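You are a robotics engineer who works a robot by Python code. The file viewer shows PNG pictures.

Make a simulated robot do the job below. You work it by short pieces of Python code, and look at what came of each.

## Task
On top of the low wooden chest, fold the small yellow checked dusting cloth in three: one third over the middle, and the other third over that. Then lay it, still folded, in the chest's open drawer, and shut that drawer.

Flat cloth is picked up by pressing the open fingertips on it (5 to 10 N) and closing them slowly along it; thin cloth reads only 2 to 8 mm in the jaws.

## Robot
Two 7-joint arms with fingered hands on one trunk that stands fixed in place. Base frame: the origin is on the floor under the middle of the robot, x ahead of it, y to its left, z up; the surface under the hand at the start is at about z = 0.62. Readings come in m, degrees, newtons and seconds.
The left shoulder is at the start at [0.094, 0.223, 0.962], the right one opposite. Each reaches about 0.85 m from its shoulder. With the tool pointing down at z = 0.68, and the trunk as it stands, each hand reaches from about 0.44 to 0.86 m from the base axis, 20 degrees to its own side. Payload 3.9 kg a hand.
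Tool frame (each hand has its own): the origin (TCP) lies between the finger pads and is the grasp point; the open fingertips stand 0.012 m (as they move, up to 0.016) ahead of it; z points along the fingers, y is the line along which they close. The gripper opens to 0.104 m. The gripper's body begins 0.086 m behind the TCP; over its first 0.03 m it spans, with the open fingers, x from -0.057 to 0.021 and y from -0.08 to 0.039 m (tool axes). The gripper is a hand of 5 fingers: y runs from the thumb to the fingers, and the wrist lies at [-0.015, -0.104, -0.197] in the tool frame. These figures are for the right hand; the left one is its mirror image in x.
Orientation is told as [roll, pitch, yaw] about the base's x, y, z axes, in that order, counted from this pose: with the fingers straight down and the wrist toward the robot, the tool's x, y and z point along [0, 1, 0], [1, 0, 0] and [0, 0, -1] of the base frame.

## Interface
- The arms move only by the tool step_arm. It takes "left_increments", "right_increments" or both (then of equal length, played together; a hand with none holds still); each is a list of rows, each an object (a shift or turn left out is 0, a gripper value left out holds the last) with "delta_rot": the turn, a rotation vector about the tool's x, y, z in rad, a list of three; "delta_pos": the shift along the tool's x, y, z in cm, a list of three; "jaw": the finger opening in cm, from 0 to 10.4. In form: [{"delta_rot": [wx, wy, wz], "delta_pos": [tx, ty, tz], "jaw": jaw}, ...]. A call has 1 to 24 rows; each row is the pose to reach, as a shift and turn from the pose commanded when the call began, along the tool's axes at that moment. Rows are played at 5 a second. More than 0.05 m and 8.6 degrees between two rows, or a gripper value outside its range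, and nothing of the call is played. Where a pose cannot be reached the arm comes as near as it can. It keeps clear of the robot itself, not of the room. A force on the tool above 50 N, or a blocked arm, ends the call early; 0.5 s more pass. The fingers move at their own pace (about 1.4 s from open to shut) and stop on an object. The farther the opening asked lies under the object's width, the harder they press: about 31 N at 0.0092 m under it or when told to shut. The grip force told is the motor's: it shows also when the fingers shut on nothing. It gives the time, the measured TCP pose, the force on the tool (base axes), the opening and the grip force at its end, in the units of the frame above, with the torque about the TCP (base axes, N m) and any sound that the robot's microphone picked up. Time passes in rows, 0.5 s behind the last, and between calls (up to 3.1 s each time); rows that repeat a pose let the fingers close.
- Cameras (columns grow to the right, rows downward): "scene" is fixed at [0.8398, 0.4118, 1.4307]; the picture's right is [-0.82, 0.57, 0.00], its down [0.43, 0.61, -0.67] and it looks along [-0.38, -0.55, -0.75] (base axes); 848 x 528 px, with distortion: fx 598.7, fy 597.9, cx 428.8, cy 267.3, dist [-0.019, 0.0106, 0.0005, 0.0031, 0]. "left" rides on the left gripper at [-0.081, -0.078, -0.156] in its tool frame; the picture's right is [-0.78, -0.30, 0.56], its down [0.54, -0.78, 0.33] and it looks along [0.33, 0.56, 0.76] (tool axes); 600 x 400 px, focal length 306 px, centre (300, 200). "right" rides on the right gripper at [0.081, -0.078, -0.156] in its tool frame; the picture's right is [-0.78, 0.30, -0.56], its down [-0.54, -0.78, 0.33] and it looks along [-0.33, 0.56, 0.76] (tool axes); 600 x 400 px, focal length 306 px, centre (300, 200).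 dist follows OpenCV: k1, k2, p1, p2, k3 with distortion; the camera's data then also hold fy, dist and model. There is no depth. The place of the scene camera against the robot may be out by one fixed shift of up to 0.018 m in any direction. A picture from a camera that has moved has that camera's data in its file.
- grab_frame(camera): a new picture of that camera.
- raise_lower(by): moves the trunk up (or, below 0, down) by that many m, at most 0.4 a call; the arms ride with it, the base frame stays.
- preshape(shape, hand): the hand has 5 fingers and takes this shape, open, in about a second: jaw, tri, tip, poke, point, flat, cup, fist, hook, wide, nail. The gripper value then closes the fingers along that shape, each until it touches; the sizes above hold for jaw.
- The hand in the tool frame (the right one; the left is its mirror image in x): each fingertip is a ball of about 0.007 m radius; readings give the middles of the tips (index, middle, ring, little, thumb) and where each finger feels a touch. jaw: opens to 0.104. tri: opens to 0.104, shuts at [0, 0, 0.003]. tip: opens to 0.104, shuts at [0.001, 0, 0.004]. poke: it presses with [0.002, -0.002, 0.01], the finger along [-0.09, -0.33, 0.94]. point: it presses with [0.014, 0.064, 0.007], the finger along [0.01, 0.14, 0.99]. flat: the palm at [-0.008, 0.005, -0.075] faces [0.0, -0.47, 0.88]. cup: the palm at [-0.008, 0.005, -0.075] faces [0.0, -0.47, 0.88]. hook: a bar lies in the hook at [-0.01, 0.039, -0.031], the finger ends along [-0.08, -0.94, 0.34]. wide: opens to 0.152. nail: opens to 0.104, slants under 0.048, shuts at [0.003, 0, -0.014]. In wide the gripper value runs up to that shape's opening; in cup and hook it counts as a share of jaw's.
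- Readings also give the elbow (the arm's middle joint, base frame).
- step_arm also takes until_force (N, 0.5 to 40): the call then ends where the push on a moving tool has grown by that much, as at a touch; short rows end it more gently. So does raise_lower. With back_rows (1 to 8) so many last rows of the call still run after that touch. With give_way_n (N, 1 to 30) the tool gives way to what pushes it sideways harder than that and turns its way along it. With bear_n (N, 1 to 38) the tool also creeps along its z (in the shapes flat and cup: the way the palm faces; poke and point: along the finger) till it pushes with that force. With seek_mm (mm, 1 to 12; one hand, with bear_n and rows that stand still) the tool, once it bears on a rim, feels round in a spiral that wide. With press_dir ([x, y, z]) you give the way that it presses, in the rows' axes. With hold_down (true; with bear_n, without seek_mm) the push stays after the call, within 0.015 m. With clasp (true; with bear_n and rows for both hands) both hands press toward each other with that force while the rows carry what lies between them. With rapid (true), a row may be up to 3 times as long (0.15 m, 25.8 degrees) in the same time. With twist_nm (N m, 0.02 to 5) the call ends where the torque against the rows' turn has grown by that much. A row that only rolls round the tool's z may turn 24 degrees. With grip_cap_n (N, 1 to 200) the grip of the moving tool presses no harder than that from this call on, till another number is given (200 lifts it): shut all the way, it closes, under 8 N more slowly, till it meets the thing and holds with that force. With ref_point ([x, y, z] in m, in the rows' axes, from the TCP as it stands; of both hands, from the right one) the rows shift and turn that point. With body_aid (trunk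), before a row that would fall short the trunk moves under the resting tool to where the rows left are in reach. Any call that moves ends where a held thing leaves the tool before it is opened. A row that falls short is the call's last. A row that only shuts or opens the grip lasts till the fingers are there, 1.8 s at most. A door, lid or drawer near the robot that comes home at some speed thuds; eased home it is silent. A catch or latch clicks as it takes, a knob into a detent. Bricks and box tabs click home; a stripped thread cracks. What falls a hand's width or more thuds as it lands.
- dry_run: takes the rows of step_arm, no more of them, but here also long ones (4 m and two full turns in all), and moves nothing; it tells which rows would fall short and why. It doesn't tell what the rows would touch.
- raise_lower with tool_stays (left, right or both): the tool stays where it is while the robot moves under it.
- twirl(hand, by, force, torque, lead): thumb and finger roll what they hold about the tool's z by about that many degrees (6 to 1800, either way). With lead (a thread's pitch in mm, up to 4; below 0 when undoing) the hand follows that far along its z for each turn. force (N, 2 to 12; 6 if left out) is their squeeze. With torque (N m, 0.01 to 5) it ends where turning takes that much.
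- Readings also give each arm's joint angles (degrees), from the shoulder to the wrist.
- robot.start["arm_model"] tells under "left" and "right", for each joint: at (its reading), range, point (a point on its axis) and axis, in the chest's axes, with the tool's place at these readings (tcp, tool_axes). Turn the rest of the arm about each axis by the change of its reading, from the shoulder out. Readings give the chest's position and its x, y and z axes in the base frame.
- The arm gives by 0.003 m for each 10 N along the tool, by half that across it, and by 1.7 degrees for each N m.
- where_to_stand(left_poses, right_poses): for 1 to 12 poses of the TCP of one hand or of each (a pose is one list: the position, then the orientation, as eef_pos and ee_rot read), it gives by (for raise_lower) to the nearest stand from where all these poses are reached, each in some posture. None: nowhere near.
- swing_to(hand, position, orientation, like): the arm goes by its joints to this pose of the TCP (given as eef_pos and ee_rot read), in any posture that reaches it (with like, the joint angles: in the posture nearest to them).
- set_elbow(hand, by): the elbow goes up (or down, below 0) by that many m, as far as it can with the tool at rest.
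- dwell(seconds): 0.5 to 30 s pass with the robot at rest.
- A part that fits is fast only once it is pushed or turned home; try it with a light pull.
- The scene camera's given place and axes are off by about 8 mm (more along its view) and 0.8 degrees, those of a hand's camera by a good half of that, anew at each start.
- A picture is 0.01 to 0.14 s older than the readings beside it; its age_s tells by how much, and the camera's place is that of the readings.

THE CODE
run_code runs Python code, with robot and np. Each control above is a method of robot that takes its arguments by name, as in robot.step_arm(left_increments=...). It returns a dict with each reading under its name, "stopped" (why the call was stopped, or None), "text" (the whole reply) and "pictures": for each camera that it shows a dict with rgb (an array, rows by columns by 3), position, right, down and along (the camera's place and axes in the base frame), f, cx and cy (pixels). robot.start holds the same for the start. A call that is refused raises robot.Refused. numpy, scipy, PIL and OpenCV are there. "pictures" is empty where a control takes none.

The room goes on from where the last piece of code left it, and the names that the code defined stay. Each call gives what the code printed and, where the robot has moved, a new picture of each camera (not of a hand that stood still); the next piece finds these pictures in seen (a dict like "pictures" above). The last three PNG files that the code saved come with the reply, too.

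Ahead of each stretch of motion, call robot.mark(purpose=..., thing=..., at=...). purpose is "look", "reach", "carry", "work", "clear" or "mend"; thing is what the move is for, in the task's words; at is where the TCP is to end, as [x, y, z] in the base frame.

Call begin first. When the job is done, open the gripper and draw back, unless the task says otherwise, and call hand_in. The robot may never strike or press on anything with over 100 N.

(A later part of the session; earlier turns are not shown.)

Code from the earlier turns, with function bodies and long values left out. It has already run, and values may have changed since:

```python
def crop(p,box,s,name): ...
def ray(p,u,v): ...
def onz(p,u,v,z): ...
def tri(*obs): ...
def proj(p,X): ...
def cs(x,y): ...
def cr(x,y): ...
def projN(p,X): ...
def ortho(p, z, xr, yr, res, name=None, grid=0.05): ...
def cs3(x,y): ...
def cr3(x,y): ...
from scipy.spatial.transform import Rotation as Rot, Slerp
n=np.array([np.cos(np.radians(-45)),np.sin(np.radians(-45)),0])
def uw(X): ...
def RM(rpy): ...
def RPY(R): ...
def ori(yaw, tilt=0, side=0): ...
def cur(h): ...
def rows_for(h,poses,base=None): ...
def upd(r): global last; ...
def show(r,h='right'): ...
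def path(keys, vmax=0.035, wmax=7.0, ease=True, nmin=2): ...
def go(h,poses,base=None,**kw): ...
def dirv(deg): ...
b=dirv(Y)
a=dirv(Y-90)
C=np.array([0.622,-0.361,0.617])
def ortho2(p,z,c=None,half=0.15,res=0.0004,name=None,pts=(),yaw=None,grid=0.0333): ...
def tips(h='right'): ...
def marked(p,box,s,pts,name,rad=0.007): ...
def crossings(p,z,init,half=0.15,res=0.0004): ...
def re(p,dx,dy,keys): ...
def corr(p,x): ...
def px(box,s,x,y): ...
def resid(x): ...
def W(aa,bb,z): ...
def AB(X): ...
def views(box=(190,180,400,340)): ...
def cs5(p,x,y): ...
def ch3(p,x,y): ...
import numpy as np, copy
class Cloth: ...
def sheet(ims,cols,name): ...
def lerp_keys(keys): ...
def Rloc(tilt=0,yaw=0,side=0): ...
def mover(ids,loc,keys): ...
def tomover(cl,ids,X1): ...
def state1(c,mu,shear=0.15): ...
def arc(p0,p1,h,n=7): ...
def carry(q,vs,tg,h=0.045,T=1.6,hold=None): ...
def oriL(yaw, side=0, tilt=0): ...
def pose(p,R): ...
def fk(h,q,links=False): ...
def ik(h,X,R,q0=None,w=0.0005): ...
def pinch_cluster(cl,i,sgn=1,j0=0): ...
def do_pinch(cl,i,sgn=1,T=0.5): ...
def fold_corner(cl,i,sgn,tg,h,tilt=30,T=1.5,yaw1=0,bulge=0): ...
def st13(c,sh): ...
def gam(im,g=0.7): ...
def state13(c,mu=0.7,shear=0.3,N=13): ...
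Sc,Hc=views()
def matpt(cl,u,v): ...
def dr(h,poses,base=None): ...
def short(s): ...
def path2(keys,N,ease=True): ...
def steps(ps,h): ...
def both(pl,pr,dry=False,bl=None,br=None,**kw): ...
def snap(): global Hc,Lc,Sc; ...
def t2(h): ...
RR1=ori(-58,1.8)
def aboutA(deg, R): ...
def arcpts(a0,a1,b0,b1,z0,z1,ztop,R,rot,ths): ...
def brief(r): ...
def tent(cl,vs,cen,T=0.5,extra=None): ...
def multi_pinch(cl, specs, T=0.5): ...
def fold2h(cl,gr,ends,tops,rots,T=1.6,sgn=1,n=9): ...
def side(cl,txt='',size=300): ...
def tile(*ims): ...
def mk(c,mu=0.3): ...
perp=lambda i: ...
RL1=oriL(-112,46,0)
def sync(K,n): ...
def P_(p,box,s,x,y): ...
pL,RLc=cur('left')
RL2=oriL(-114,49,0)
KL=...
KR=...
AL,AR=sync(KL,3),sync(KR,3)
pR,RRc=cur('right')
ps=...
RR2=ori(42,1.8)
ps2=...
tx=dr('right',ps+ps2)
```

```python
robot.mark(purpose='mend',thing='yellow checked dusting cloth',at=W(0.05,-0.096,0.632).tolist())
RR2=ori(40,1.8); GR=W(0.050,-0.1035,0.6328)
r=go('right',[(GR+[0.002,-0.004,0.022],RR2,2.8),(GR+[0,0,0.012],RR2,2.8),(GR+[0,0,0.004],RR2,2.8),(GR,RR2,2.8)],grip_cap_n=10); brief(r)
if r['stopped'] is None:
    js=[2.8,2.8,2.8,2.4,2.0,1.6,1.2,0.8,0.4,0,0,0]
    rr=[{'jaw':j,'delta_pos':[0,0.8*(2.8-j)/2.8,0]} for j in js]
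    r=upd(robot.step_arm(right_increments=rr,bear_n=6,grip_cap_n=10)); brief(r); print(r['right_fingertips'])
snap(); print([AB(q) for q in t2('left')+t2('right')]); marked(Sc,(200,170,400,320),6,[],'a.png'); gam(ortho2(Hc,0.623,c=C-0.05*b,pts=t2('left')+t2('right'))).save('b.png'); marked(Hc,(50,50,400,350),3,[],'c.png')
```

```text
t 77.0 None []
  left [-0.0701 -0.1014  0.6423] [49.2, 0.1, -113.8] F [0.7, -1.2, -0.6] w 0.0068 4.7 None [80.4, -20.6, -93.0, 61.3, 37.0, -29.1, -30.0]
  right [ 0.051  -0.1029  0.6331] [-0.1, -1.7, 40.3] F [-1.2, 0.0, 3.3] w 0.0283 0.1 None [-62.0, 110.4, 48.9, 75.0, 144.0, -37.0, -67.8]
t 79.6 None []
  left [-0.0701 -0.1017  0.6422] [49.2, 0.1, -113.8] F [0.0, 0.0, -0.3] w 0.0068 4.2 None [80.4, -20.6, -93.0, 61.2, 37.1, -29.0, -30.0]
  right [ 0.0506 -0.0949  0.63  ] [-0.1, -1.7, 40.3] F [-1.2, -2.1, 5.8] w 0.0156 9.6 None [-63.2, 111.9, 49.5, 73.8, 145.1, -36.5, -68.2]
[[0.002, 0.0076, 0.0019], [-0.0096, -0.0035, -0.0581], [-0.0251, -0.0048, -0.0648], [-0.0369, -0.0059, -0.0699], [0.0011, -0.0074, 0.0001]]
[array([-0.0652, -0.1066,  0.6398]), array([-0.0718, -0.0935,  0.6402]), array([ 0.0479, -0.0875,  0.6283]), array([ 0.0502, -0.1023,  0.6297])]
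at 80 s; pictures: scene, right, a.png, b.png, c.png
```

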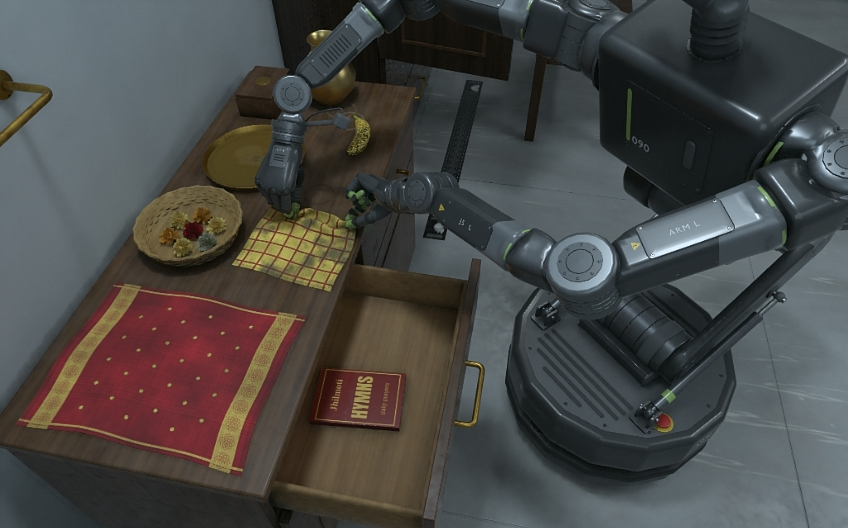

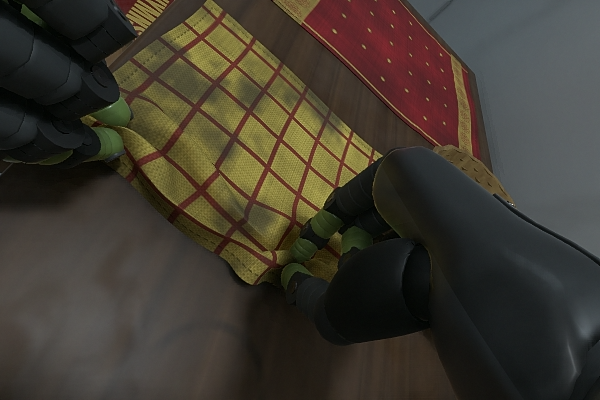

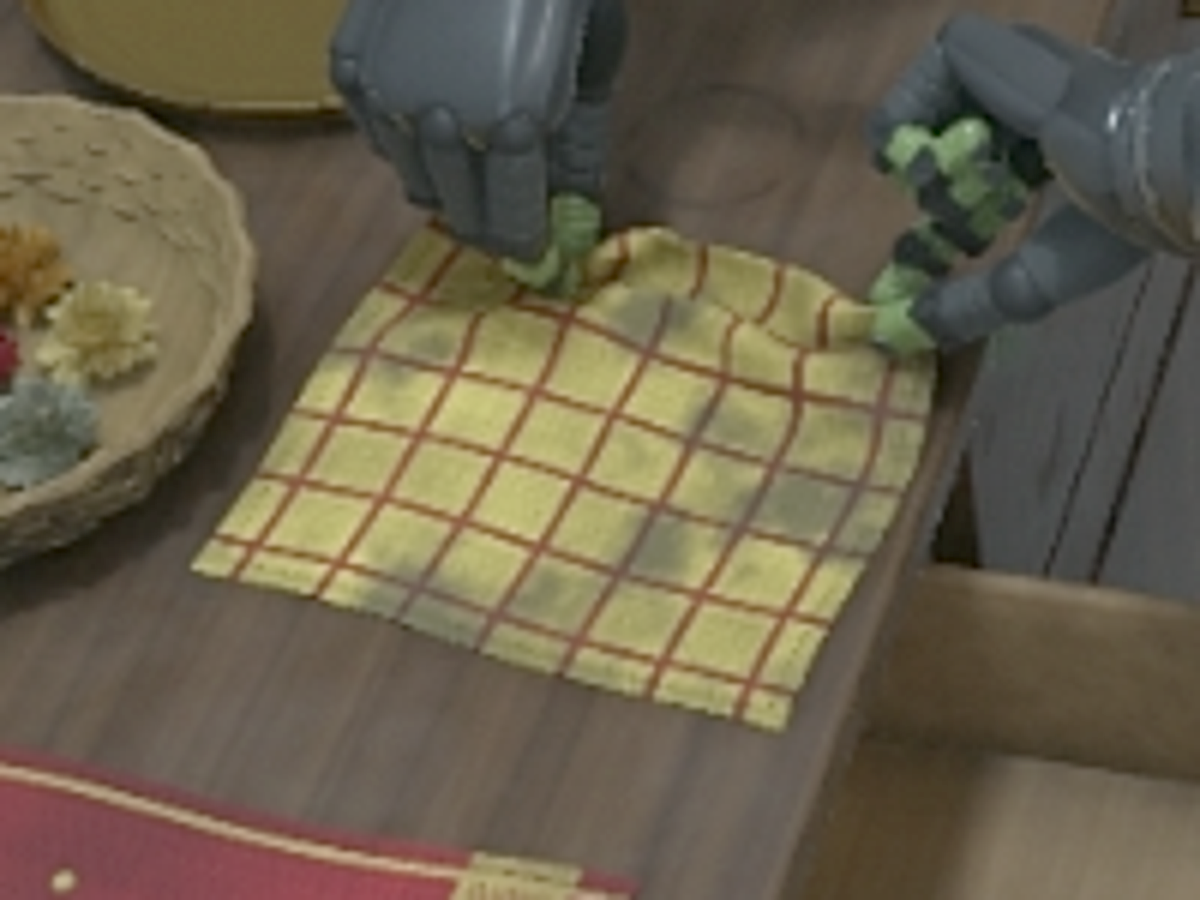

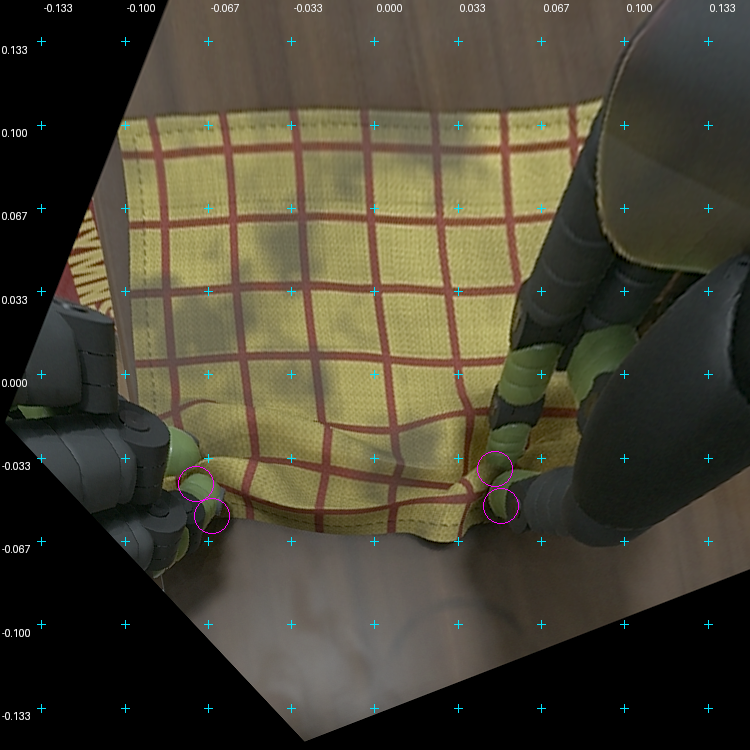

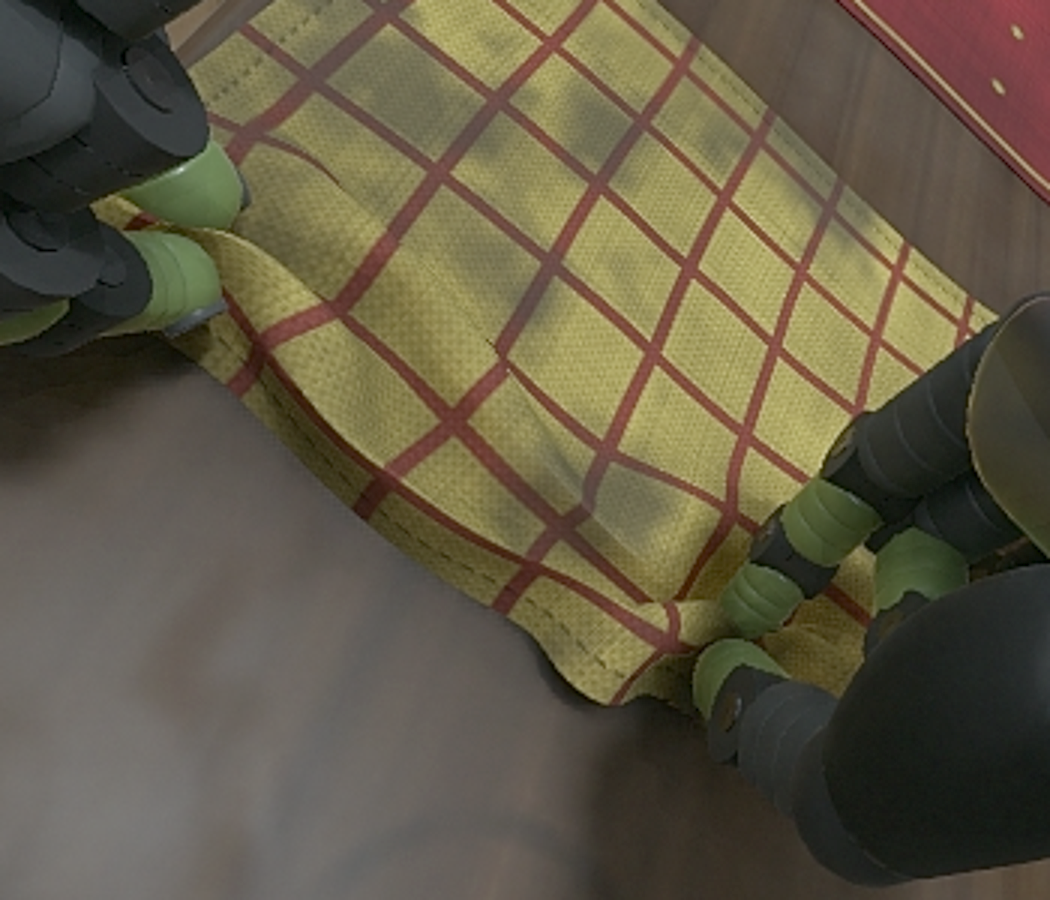

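```python
HM={'idx tip':(0.001,0.008,0.003,0.007),'idx dip':(0.002,0.020,-0.013,0.009),'idx pip':(0.005,0.034,-0.038,0.010),'idx mcp':(0.012,0.028,-0.08,0.012),
'mid pip':(-0.011,0.030,-0.038,0.010),'mid dip':(-0.010,0.006,-0.036,0.009),'ring pip':(-0.028,0.028,-0.042,0.010),'ring dip':(-0.026,0.004,-0.042,0.009),'lit pip':(-0.046,0.020,-0.047,0.010),'lit mcp':(-0.047,0.015,-0.08,0.011),
'th tip':(0,-0.008,0.002,0.007),'th ip':(0.002,-0.022,-0.02,0.010),'th mcp':(0.004,-0.04,-0.05,0.014),'th base':(0,-0.06,-0.095,0.021),'wrist':(-0.015,-0.104,-0.197,0.045),'cam':(0.081,-0.078,-0.156,0.025)}
def body(h,p,R): return {k:(p+R@np.array([v[0]*(1 if h=='right' else -1),v[1],v[2]]),v[3]) for k,v in HM.items()}
BC=W(0.203,0.021,0)
def clear(h,p,R):
    out=[]
    for k,(X,r_) in body(h,p,R).items():
        d=np.linalg.norm(X[:2]-BC[:2]); zz=np.linspace(0.62,0.661,12); rr=0.08+(zz-0.62)/0.04*0.022
        out.append((float(np.min(np.hypot(d-rr,X[2]-zz))-r_),'basket '+k))
        u=X@n; out.append((float((X[2]-0.622 if u>0.578 else np.hypot(0.578-u,max(0,X[2]-0.622)))-r_) if 'tip' not in k else 1,'top '+k))
    return [(round(x,3),k) for x,k in sorted(out)[:2]]
def gap(pl_,pr_):
    A=body('left',*pl_[:2]);B=body('right',*pr_[:2]); return min((round(float(np.linalg.norm(x[0]-y[0])-x[1]-y[1]),3),k,j) for k,x in A.items() for j,y in B.items())
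def aboutB(deg,R): # lean the wrist toward the near side (-a)
    return Rot.from_rotvec(-b*np.radians(deg)).as_matrix()@R
print((aboutB(20,RR2)@np.array([0,0,-1.]))@a)
pL,RLc=cur('left'); pR,RRc=cur('right')
KR=[(pR,RRc)]+[(W(0.050,bb,z),aboutA(ro,aboutB(sd,RR2))) for bb,z,ro,sd in ((-0.098,0.649,6,2),(-0.088,0.666,18,6),(-0.068,0.673,32,10),(-0.046,0.665,45,13),(-0.030,0.649,52,15))]
KL=[(pL,RLc)]+[(W(-0.070,bb,z),aboutA(ro,RL2)) for bb,z,ro in ((-0.098,0.655,8),(-0.086,0.667,21),(-0.067,0.673,35),(-0.046,0.665,47),(-0.030,0.650,54))]
AL,AR=sync(KL,3),sync(KR,3)
print(both(AL,AR,dry=True).split('left fingertips')[0])
for x,y in list(zip(KL,KR))[3:]: print(clear('left',*x),clear('right',*y),gap(x,y))
```

```text
-0.33912492441849135
right hand would fall short: row 14, 15 (row 14: joint 1, 2 at its end (1 is at the shoulder); short by 0.008 m and 3.0 degrees; another posture of the arm reaches the last pose; with body_aid the robot looks for a place from which the rows are in reach)

[(0.045, 'top th ip'), (0.055, 'top th mcp')] [(0.041, 'basket lit pip'), (0.043, 'top idx dip')] (0.056, 'lit mcp', 'cam')
[(0.033, 'top th ip'), (0.04, 'top th mcp')] [(0.023, 'basket lit pip'), (0.029, 'top idx dip')] (0.049, 'lit mcp', 'cam')
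[(0.017, 'top th ip'), (0.021, 'top th mcp')] [(0.01, 'top idx dip'), (0.011, 'basket lit pip')] (0.044, 'lit mcp', 'cam')
at 80 s; pictures: scene
```

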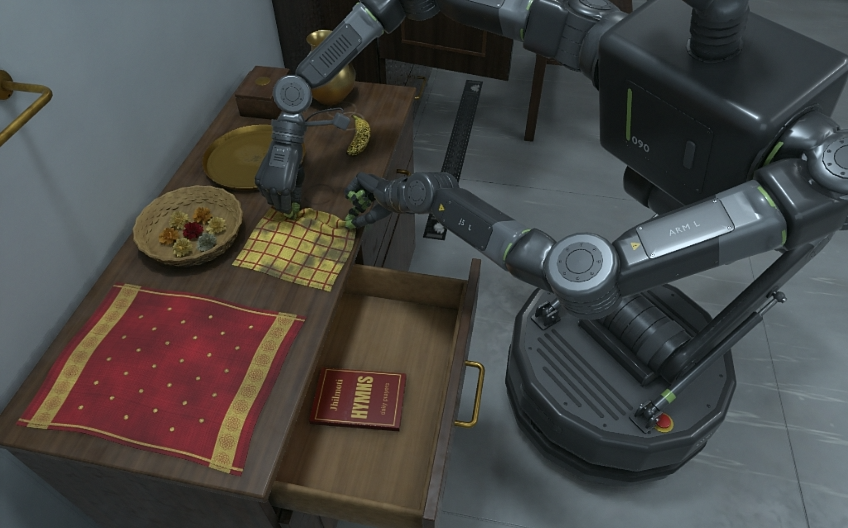

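```python
KR=[(pR,RRc)]+[(W(0.050,bb,z),aboutA(ro,aboutB(sd,RR2))) for bb,z,ro,sd in ((-0.098,0.649,7,2),(-0.088,0.666,20,7),(-0.068,0.673,33,13),(-0.046,0.665,42,18),(-0.030,0.649,45,21))]
AL,AR=sync(KL,3),sync(KR,3)
tx=both(AL,AR,dry=True); print(tx.split('left fingertips')[0])
for x,y in list(zip(KL,KR))[3:]: print(clear('left',*x),clear('right',*y),gap(x,y))
if 'every row' in tx:
    robot.mark(purpose='work',thing='yellow checked dusting cloth',at=AR[-1][0].tolist())
    r=both(AL[:12],AR[:12],br=(pR-[0,0,0.0015],RRc)); brief(r)
    snap(); print([AB(q) for q in t2('left')+t2('right')]); marked(Sc,(200,170,400,320),6,[],'a.png'); marked(Lc,(220,140,440,400),4,[],'b.png'); marked(Hc,(50,50,400,400),3,[],'c.png')
```

```text
every row is in reach

[(0.045, 'top th ip'), (0.055, 'top th mcp')] [(0.042, 'top idx dip'), (0.043, 'basket lit pip')] (0.049, 'lit mcp', 'cam')
[(0.033, 'top th ip'), (0.04, 'top th mcp')] [(0.03, 'top idx dip'), (0.03, 'basket lit pip')] (0.044, 'lit mcp', 'cam')
[(0.017, 'top th ip'), (0.021, 'top th mcp')] [(0.012, 'top idx dip'), (0.018, 'top idx pip')] (0.045, 'lit mcp', 'cam')
t 82.6 None []
  left [-0.0698 -0.0475  0.6649] [20.0, -38.5, -104.0] F [-0.4, 0.2, -1.5] w 0.0068 4.5 None [73.8, -15.4, -71.1, 43.9, 124.3, -32.1, -97.3]
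  right [ 0.0487 -0.0467  0.6648] [-12.9, 41.8, 42.0] F [1.2, -0.6, 0.2] w 0.0102 9.6 None [-54.7, 146.5, 31.6, 62.7, 117.8, -56.8, -34.1]
[array([-0.065 , -0.0527,  0.6668]), array([-0.0714, -0.0434,  0.6575]), array([ 0.0479, -0.0426,  0.6578]), array([ 0.0488, -0.0531,  0.6688])]
at 83 s; pictures: scene, right, left, a.png, b.png, c.png
```

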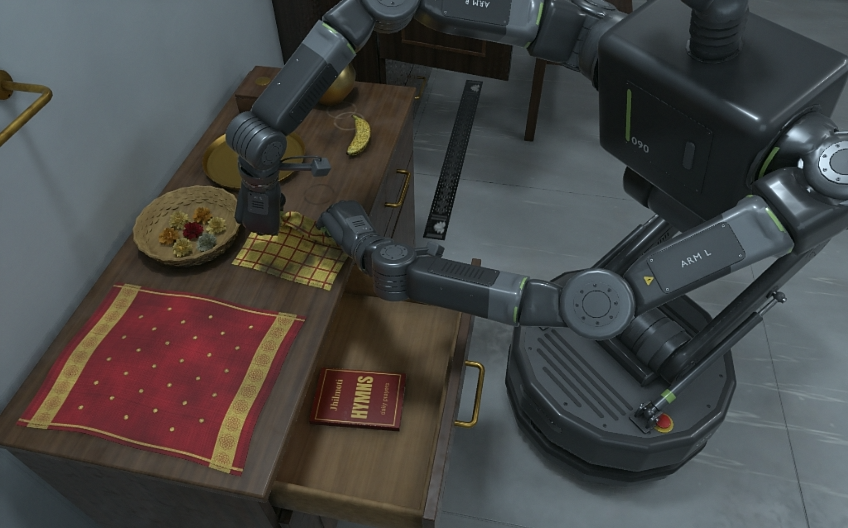

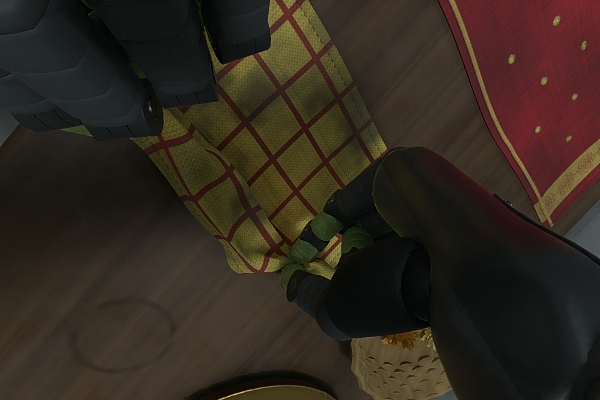

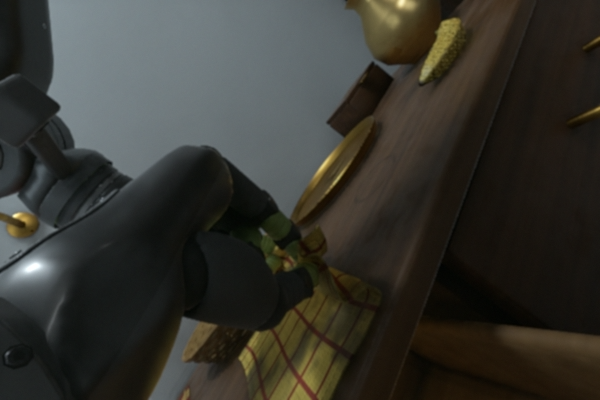

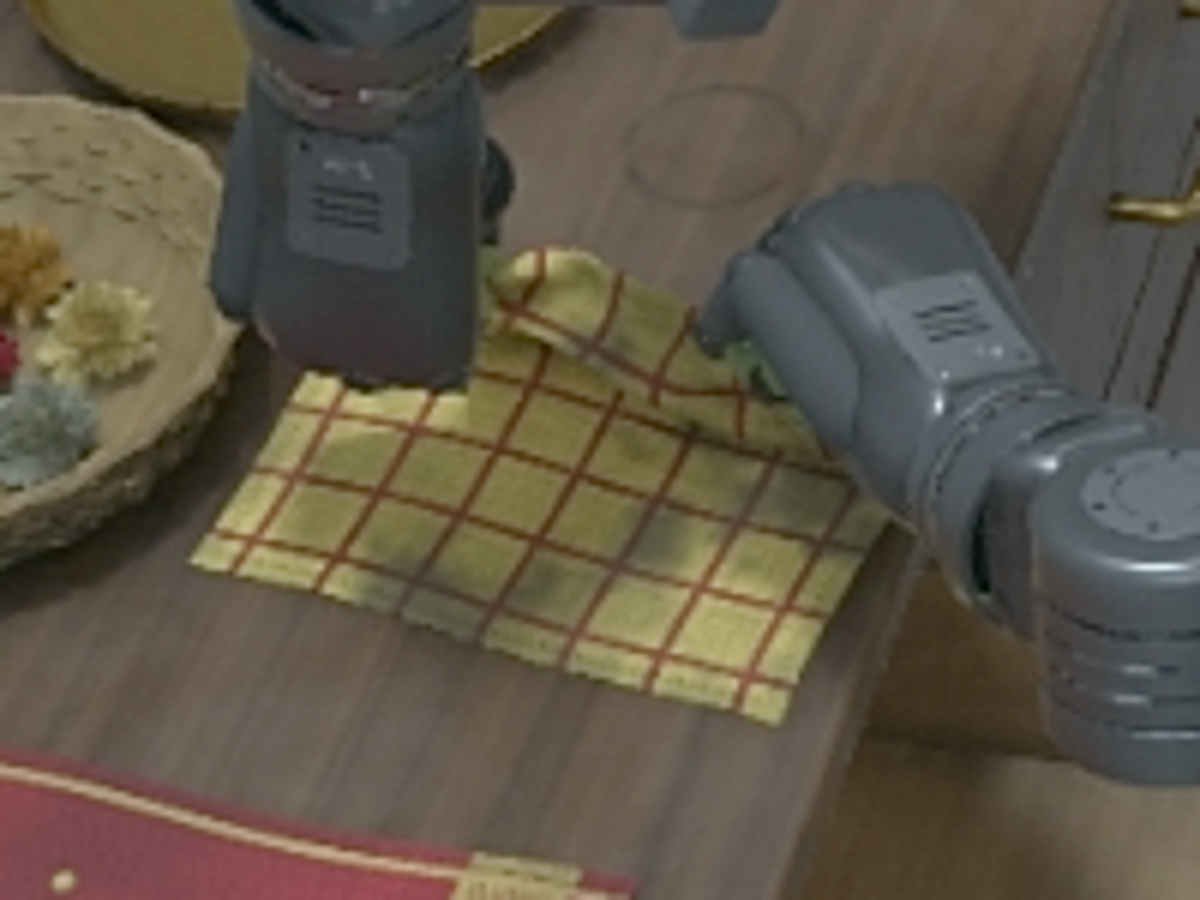

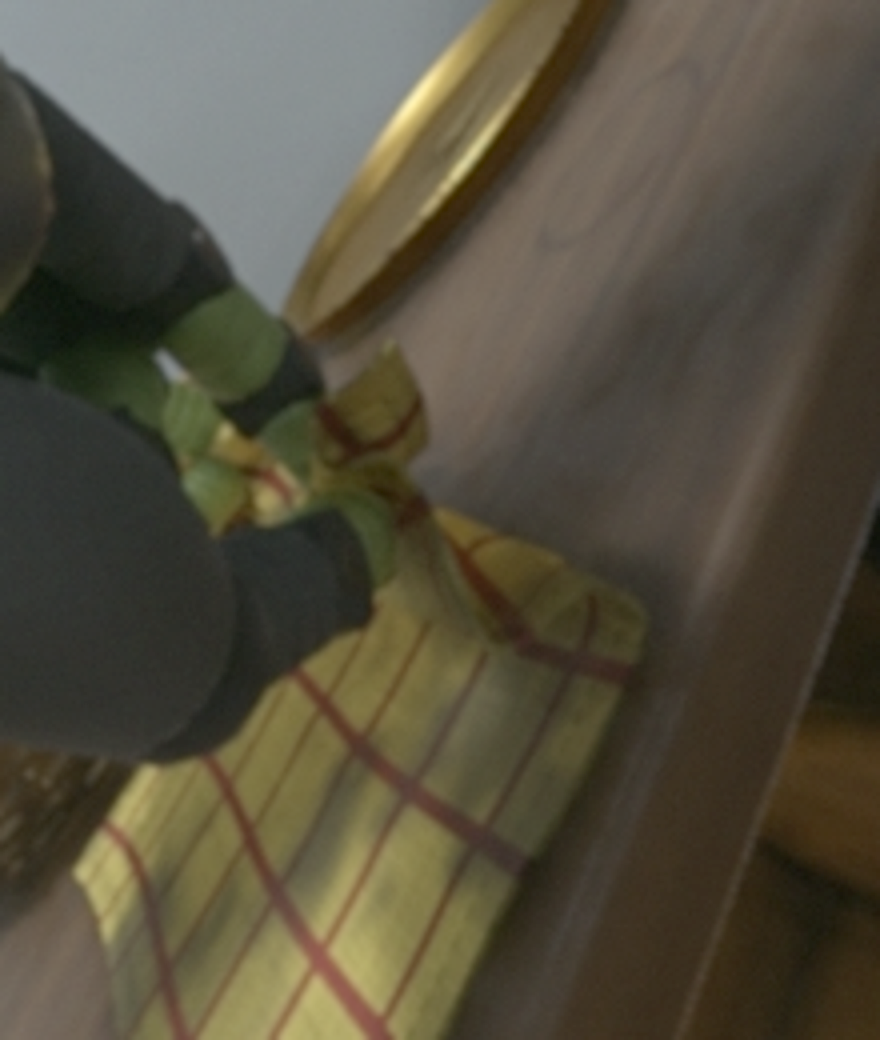

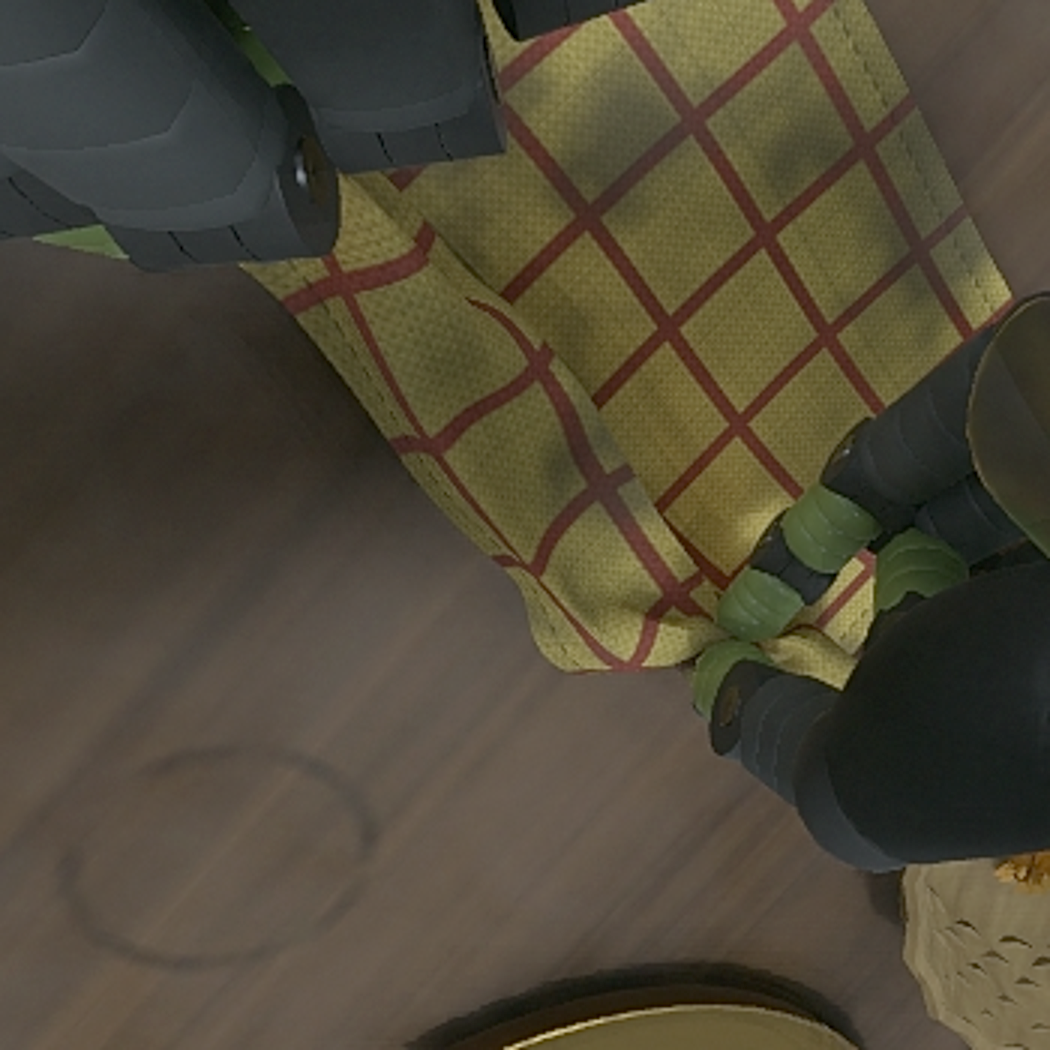

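```python
for k,(s_,h_) in {'(4,6)':((543,255),(632,660)),'(3,6)':((620,277),(535,570)),'(2,6)':((692,315),(437,448)),'(4,5)':((513,315),(677,600)),'(3,5)':((592,347),(600,487)),'(2,5)':((657,385),(540,365)),'(3,2)':((578,477),(738,428)),'(2,2)':((652,503),(670,332))}.items():
    X,e=tri(P_(Sc,(200,170),6,*s_),P_(Hc,(50,50),3,*h_)); print(k,AB(X),e)
marked(Lc,(270,215,400,345),8,[],'a.png'); marked(Sc,(265,195,350,260),12,[],'b.png')
```

```text
(4,6) [ 0.031  -0.0616  0.6682] [0.0002, 0.0002]
(3,6) [ 0.0043 -0.0622  0.6673] [0.0003, 0.0003]
(2,6) [-0.0212 -0.0603  0.6614] [0.0001, 0.0001]
(4,5) [ 0.0396 -0.0508  0.6492] [0.0005, 0.0005]
(3,5) [ 0.0085 -0.0465  0.6497] [0.0001, 0.0001]
(2,5) [-0.0175 -0.0398  0.6486] [0.0005, 0.0005]
(3,2) [ 0.016  -0.0189  0.6243] [0.0134, 0.0134]
(2,2) [-0.0085 -0.019   0.6183] [0.013, 0.013]
at 83 s; pictures: a.png, b.png
```

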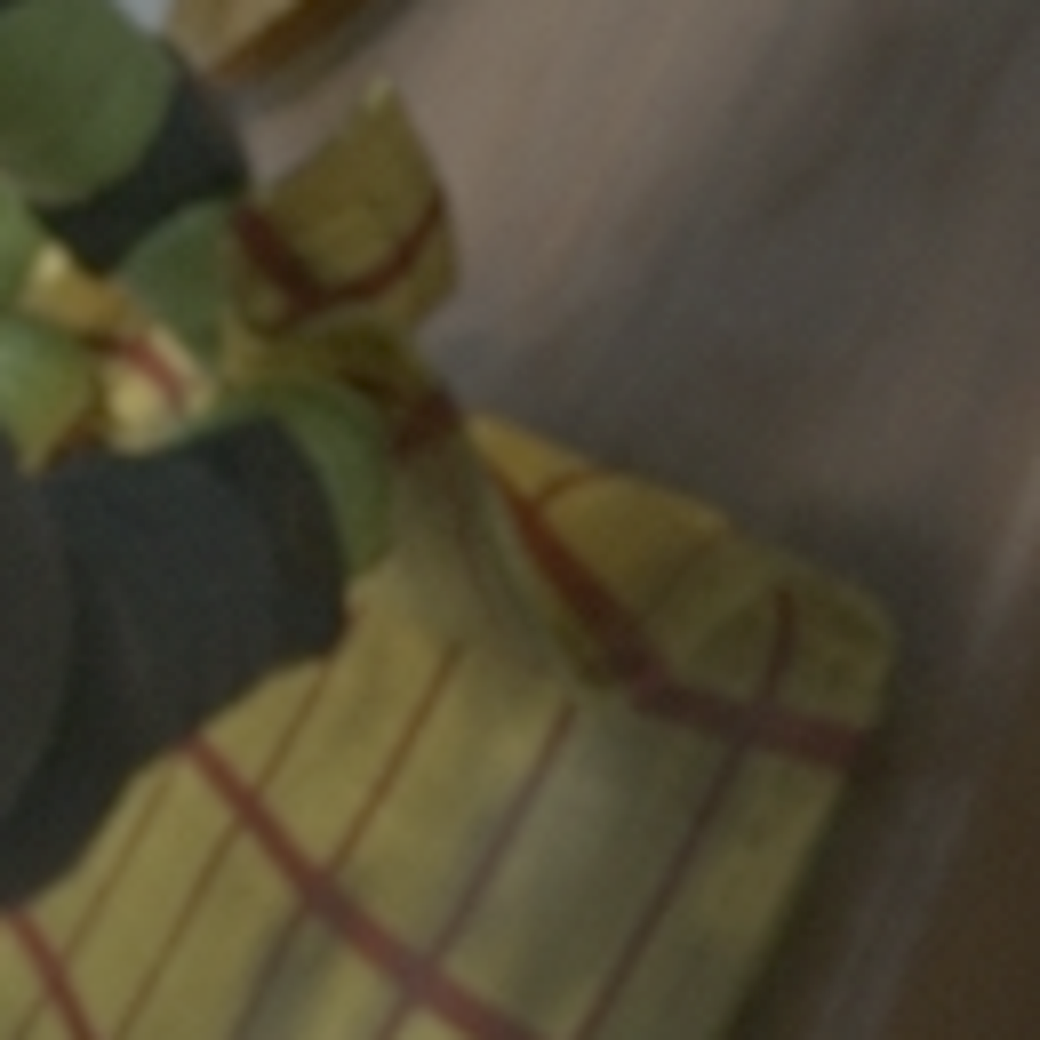

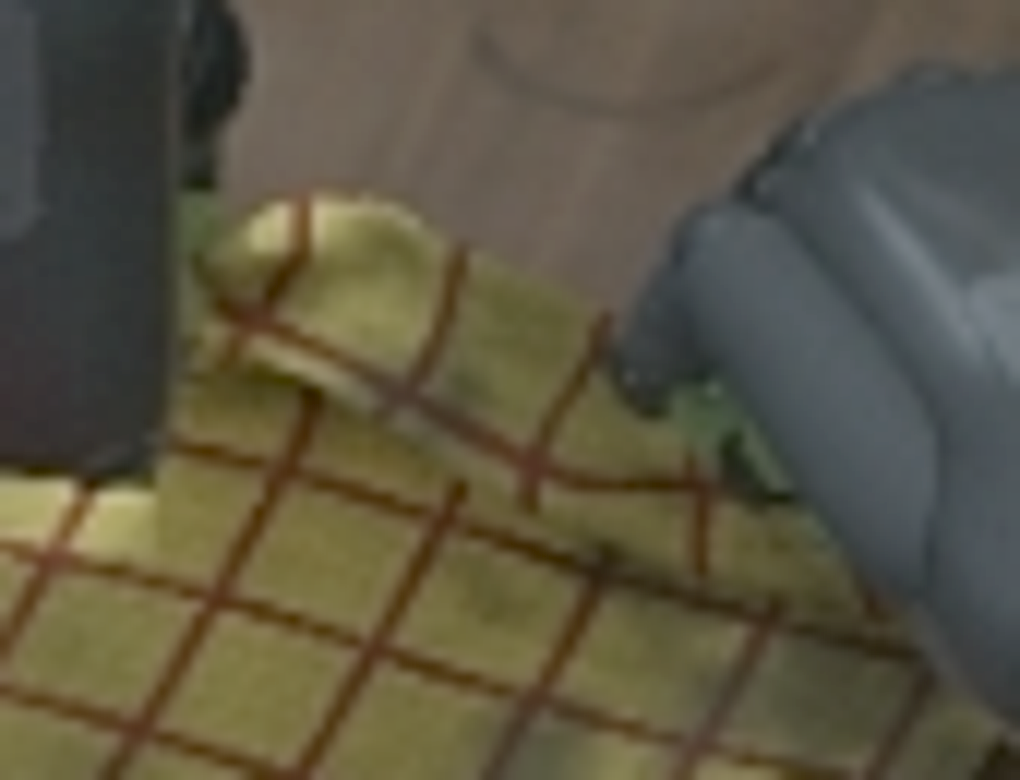

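```python
pL,RLc=cur('left'); pR,RRc=cur('right')
KR=[(pR,RRc)]+[(W(aa,bb,z),aboutA(ro,aboutB(sd,RR2))) for aa,bb,z,ro,sd in ((0.051,-0.030,0.658,43,21),(0.053,-0.016,0.647,42,24))]
KL=[(pL,RLc)]+[(W(aa,bb,z),aboutA(ro,RL2)) for aa,bb,z,ro in ((-0.071,-0.031,0.658,50),(-0.072,-0.018,0.648,50))]
AL,AR=sync(KL,2),sync(KR,2)
tx=both(AL,AR,dry=True); print(tx.split('left fingertips')[0])
for x,y in list(zip(KL,KR))[1:]: print(clear('left',*x),clear('right',*y),gap(x,y))
if 'every row' in tx:
    robot.mark(purpose='work',thing='yellow checked dusting cloth',at=AR[-1][0].tolist())
    r=both(AL,AR); brief(r)
    snap(); print([AB(q) for q in t2('left')+t2('right')]); marked(Sc,(200,170,400,320),6,[],'a.png'); marked(Lc,(240,170,420,400),5,[],'b.png'); marked(Hc,(50,50,400,400),3,[],'c.png')
```

```text
every row is in reach

[(0.026, 'top th ip'), (0.032, 'top th mcp')] [(0.022, 'top idx dip'), (0.026, 'basket lit pip')] (0.043, 'lit mcp', 'cam')
[(0.016, 'top th ip'), (0.021, 'top th mcp')] [(0.011, 'top idx dip'), (0.018, 'top idx pip')] (0.04, 'lit mcp', 'cam')
t 84.7 None []
  left [-0.0714 -0.0165  0.6474] [17.2, -41.1, -101.7] F [0.0, -1.1, 0.0] w 0.0068 5.0 None [73.9, -17.1, -68.4, 32.6, 134.6, -39.2, -108.5]
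  right [ 0.0526 -0.0147  0.6469] [-18.7, 42.2, 42.5] F [-0.3, 0.0, 0.3] w 0.0102 10.0 None [-63.7, 146.6, 45.7, 58.3, 102.5, -59.5, -31.6]
[array([-0.0665, -0.0215,  0.6496]), array([-0.0731, -0.0128,  0.6398]), array([ 0.052 , -0.0106,  0.6399]), array([ 0.0535, -0.0207,  0.6499])]
at 85 s; pictures: scene, right, left, a.png, b.png, c.png
```

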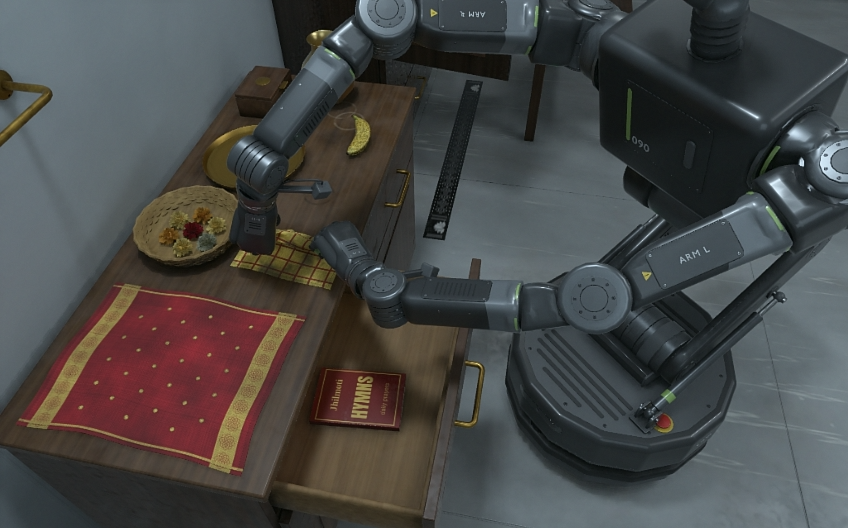

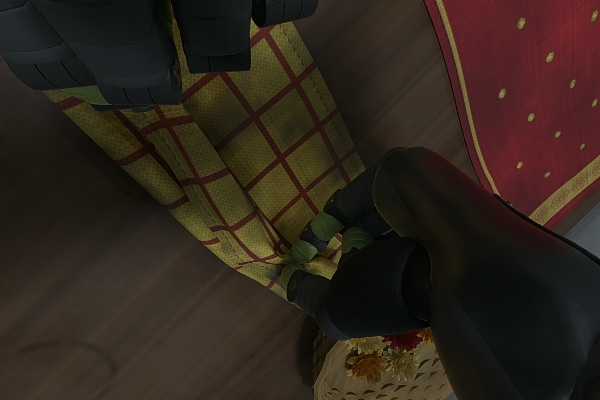

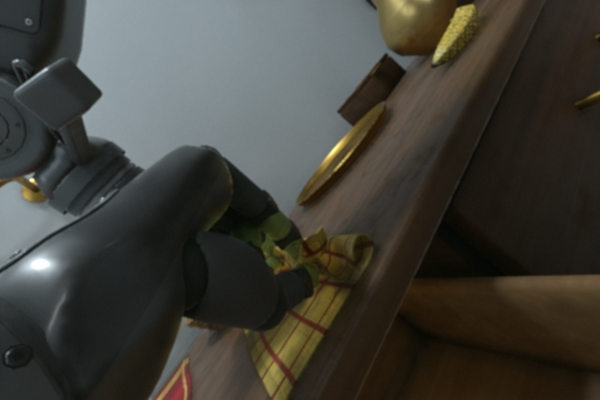

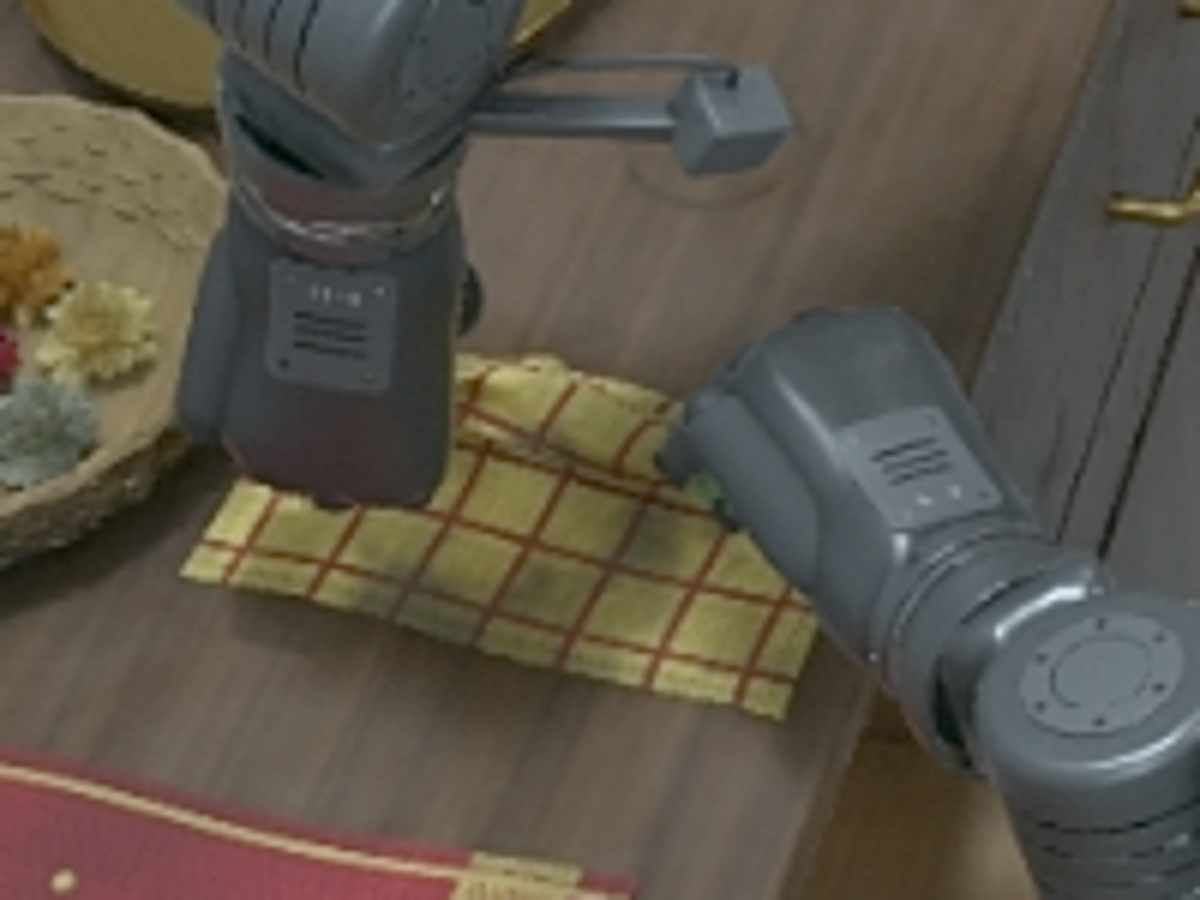

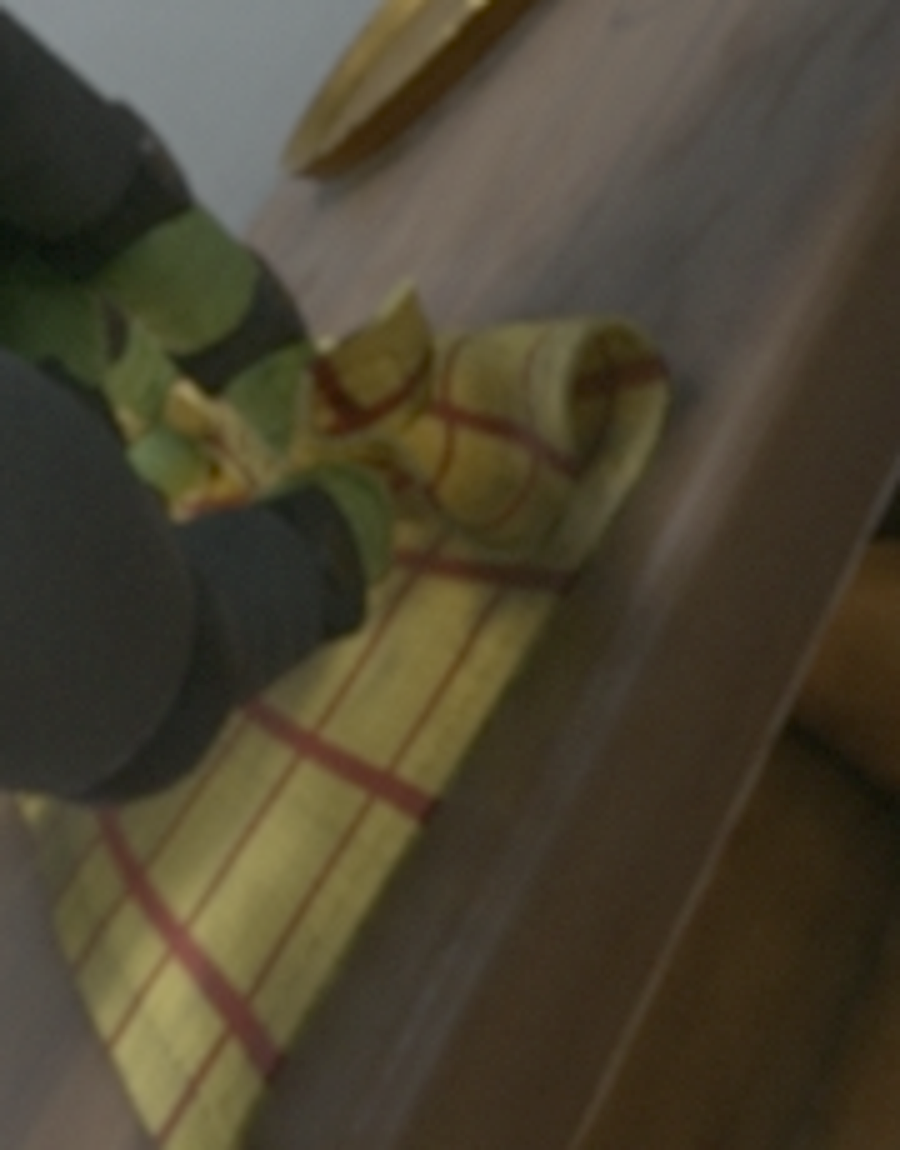

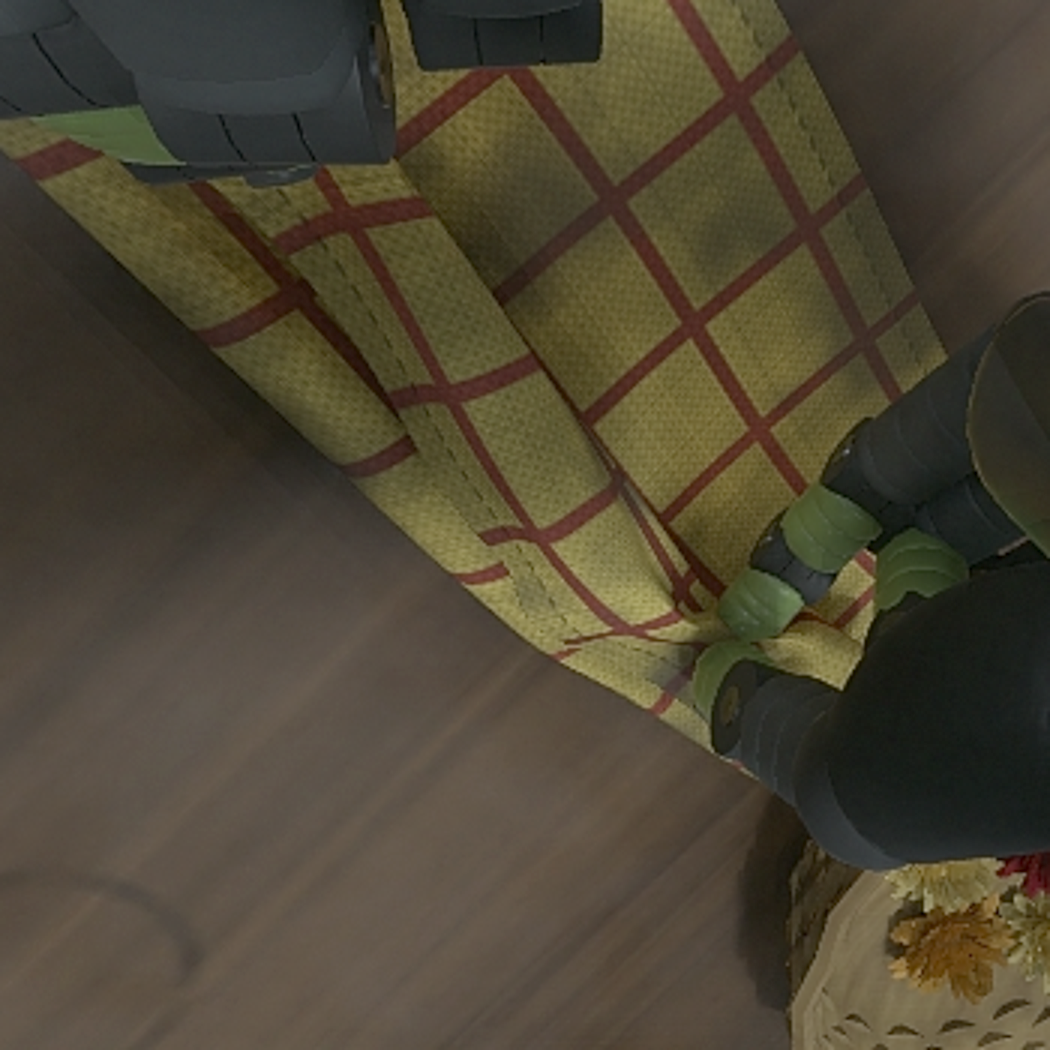

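```python
pR,RRc=cur('right')
robot.mark(purpose='mend',thing='yellow checked dusting cloth',at=W(0.045,-0.02,0.70).tolist())
ps=[(W(0.053,-0.014,0.649),aboutA(41,aboutB(24,RR2)),1.2),(W(0.053,-0.011,0.652),aboutA(38,aboutB(23,RR2)),2.2),(W(0.053,-0.004,0.658),aboutA(32,aboutB(21,RR2)),2.6),(W(0.052,0.001,0.670),aboutA(25,aboutB(18,RR2)),2.6),(W(0.05,-0.002,0.685),aboutA(18,aboutB(14,RR2)),2.6),(W(0.047,-0.012,0.695),aboutA(11,aboutB(10,RR2)),2.6),(W(0.045,-0.025,0.699),aboutA(5,aboutB(6,RR2)),2.6),(W(0.044,-0.035,0.70),aboutA(0,aboutB(3,RR2)),2.6)]
tx=dr('right',ps); print(tx,steps(ps,'right'),[clear('right',*q[:2])[0] for q in ps])
if 'every row' in tx:
    r=go('right',ps); brief(r)
    snap(); marked(Sc,(200,170,400,320),6,[],'a.png'); marked(Lc,(240,170,420,400),5,[],'b.png'); marked(Hc,(50,50,400,400),3,[],'c.png')
```

```text
every row is in reach |  [0.015 8.061] [(0.014, 'top idx dip'), (0.018, 'top idx dip'), (0.026, 'top idx dip'), (0.042, 'top idx dip'), (0.049, 'basket idx tip'), (0.057, 'basket idx tip'), (0.063, 'basket idx tip'), (0.067, 'basket idx tip')]
t 86.7 None []
  left [-0.0725 -0.0174  0.6486] [17.1, -41.1, -101.6] F [0.8, -0.1, 0.1] w 0.0068 4.8 None [74.6, -16.9, -70.7, 32.4, 138.0, -38.8, -109.5]
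  right [ 0.0451 -0.0362  0.7005] [-3.0, -1.7, 40.1] F [-0.4, 0.2, 0.7] w 0.0255 0.0 None [-56.4, 115.6, 53.1, 76.9, 130.4, -38.4, -50.1]
at 87 s; pictures: scene, right, a.png, b.png, c.png
```

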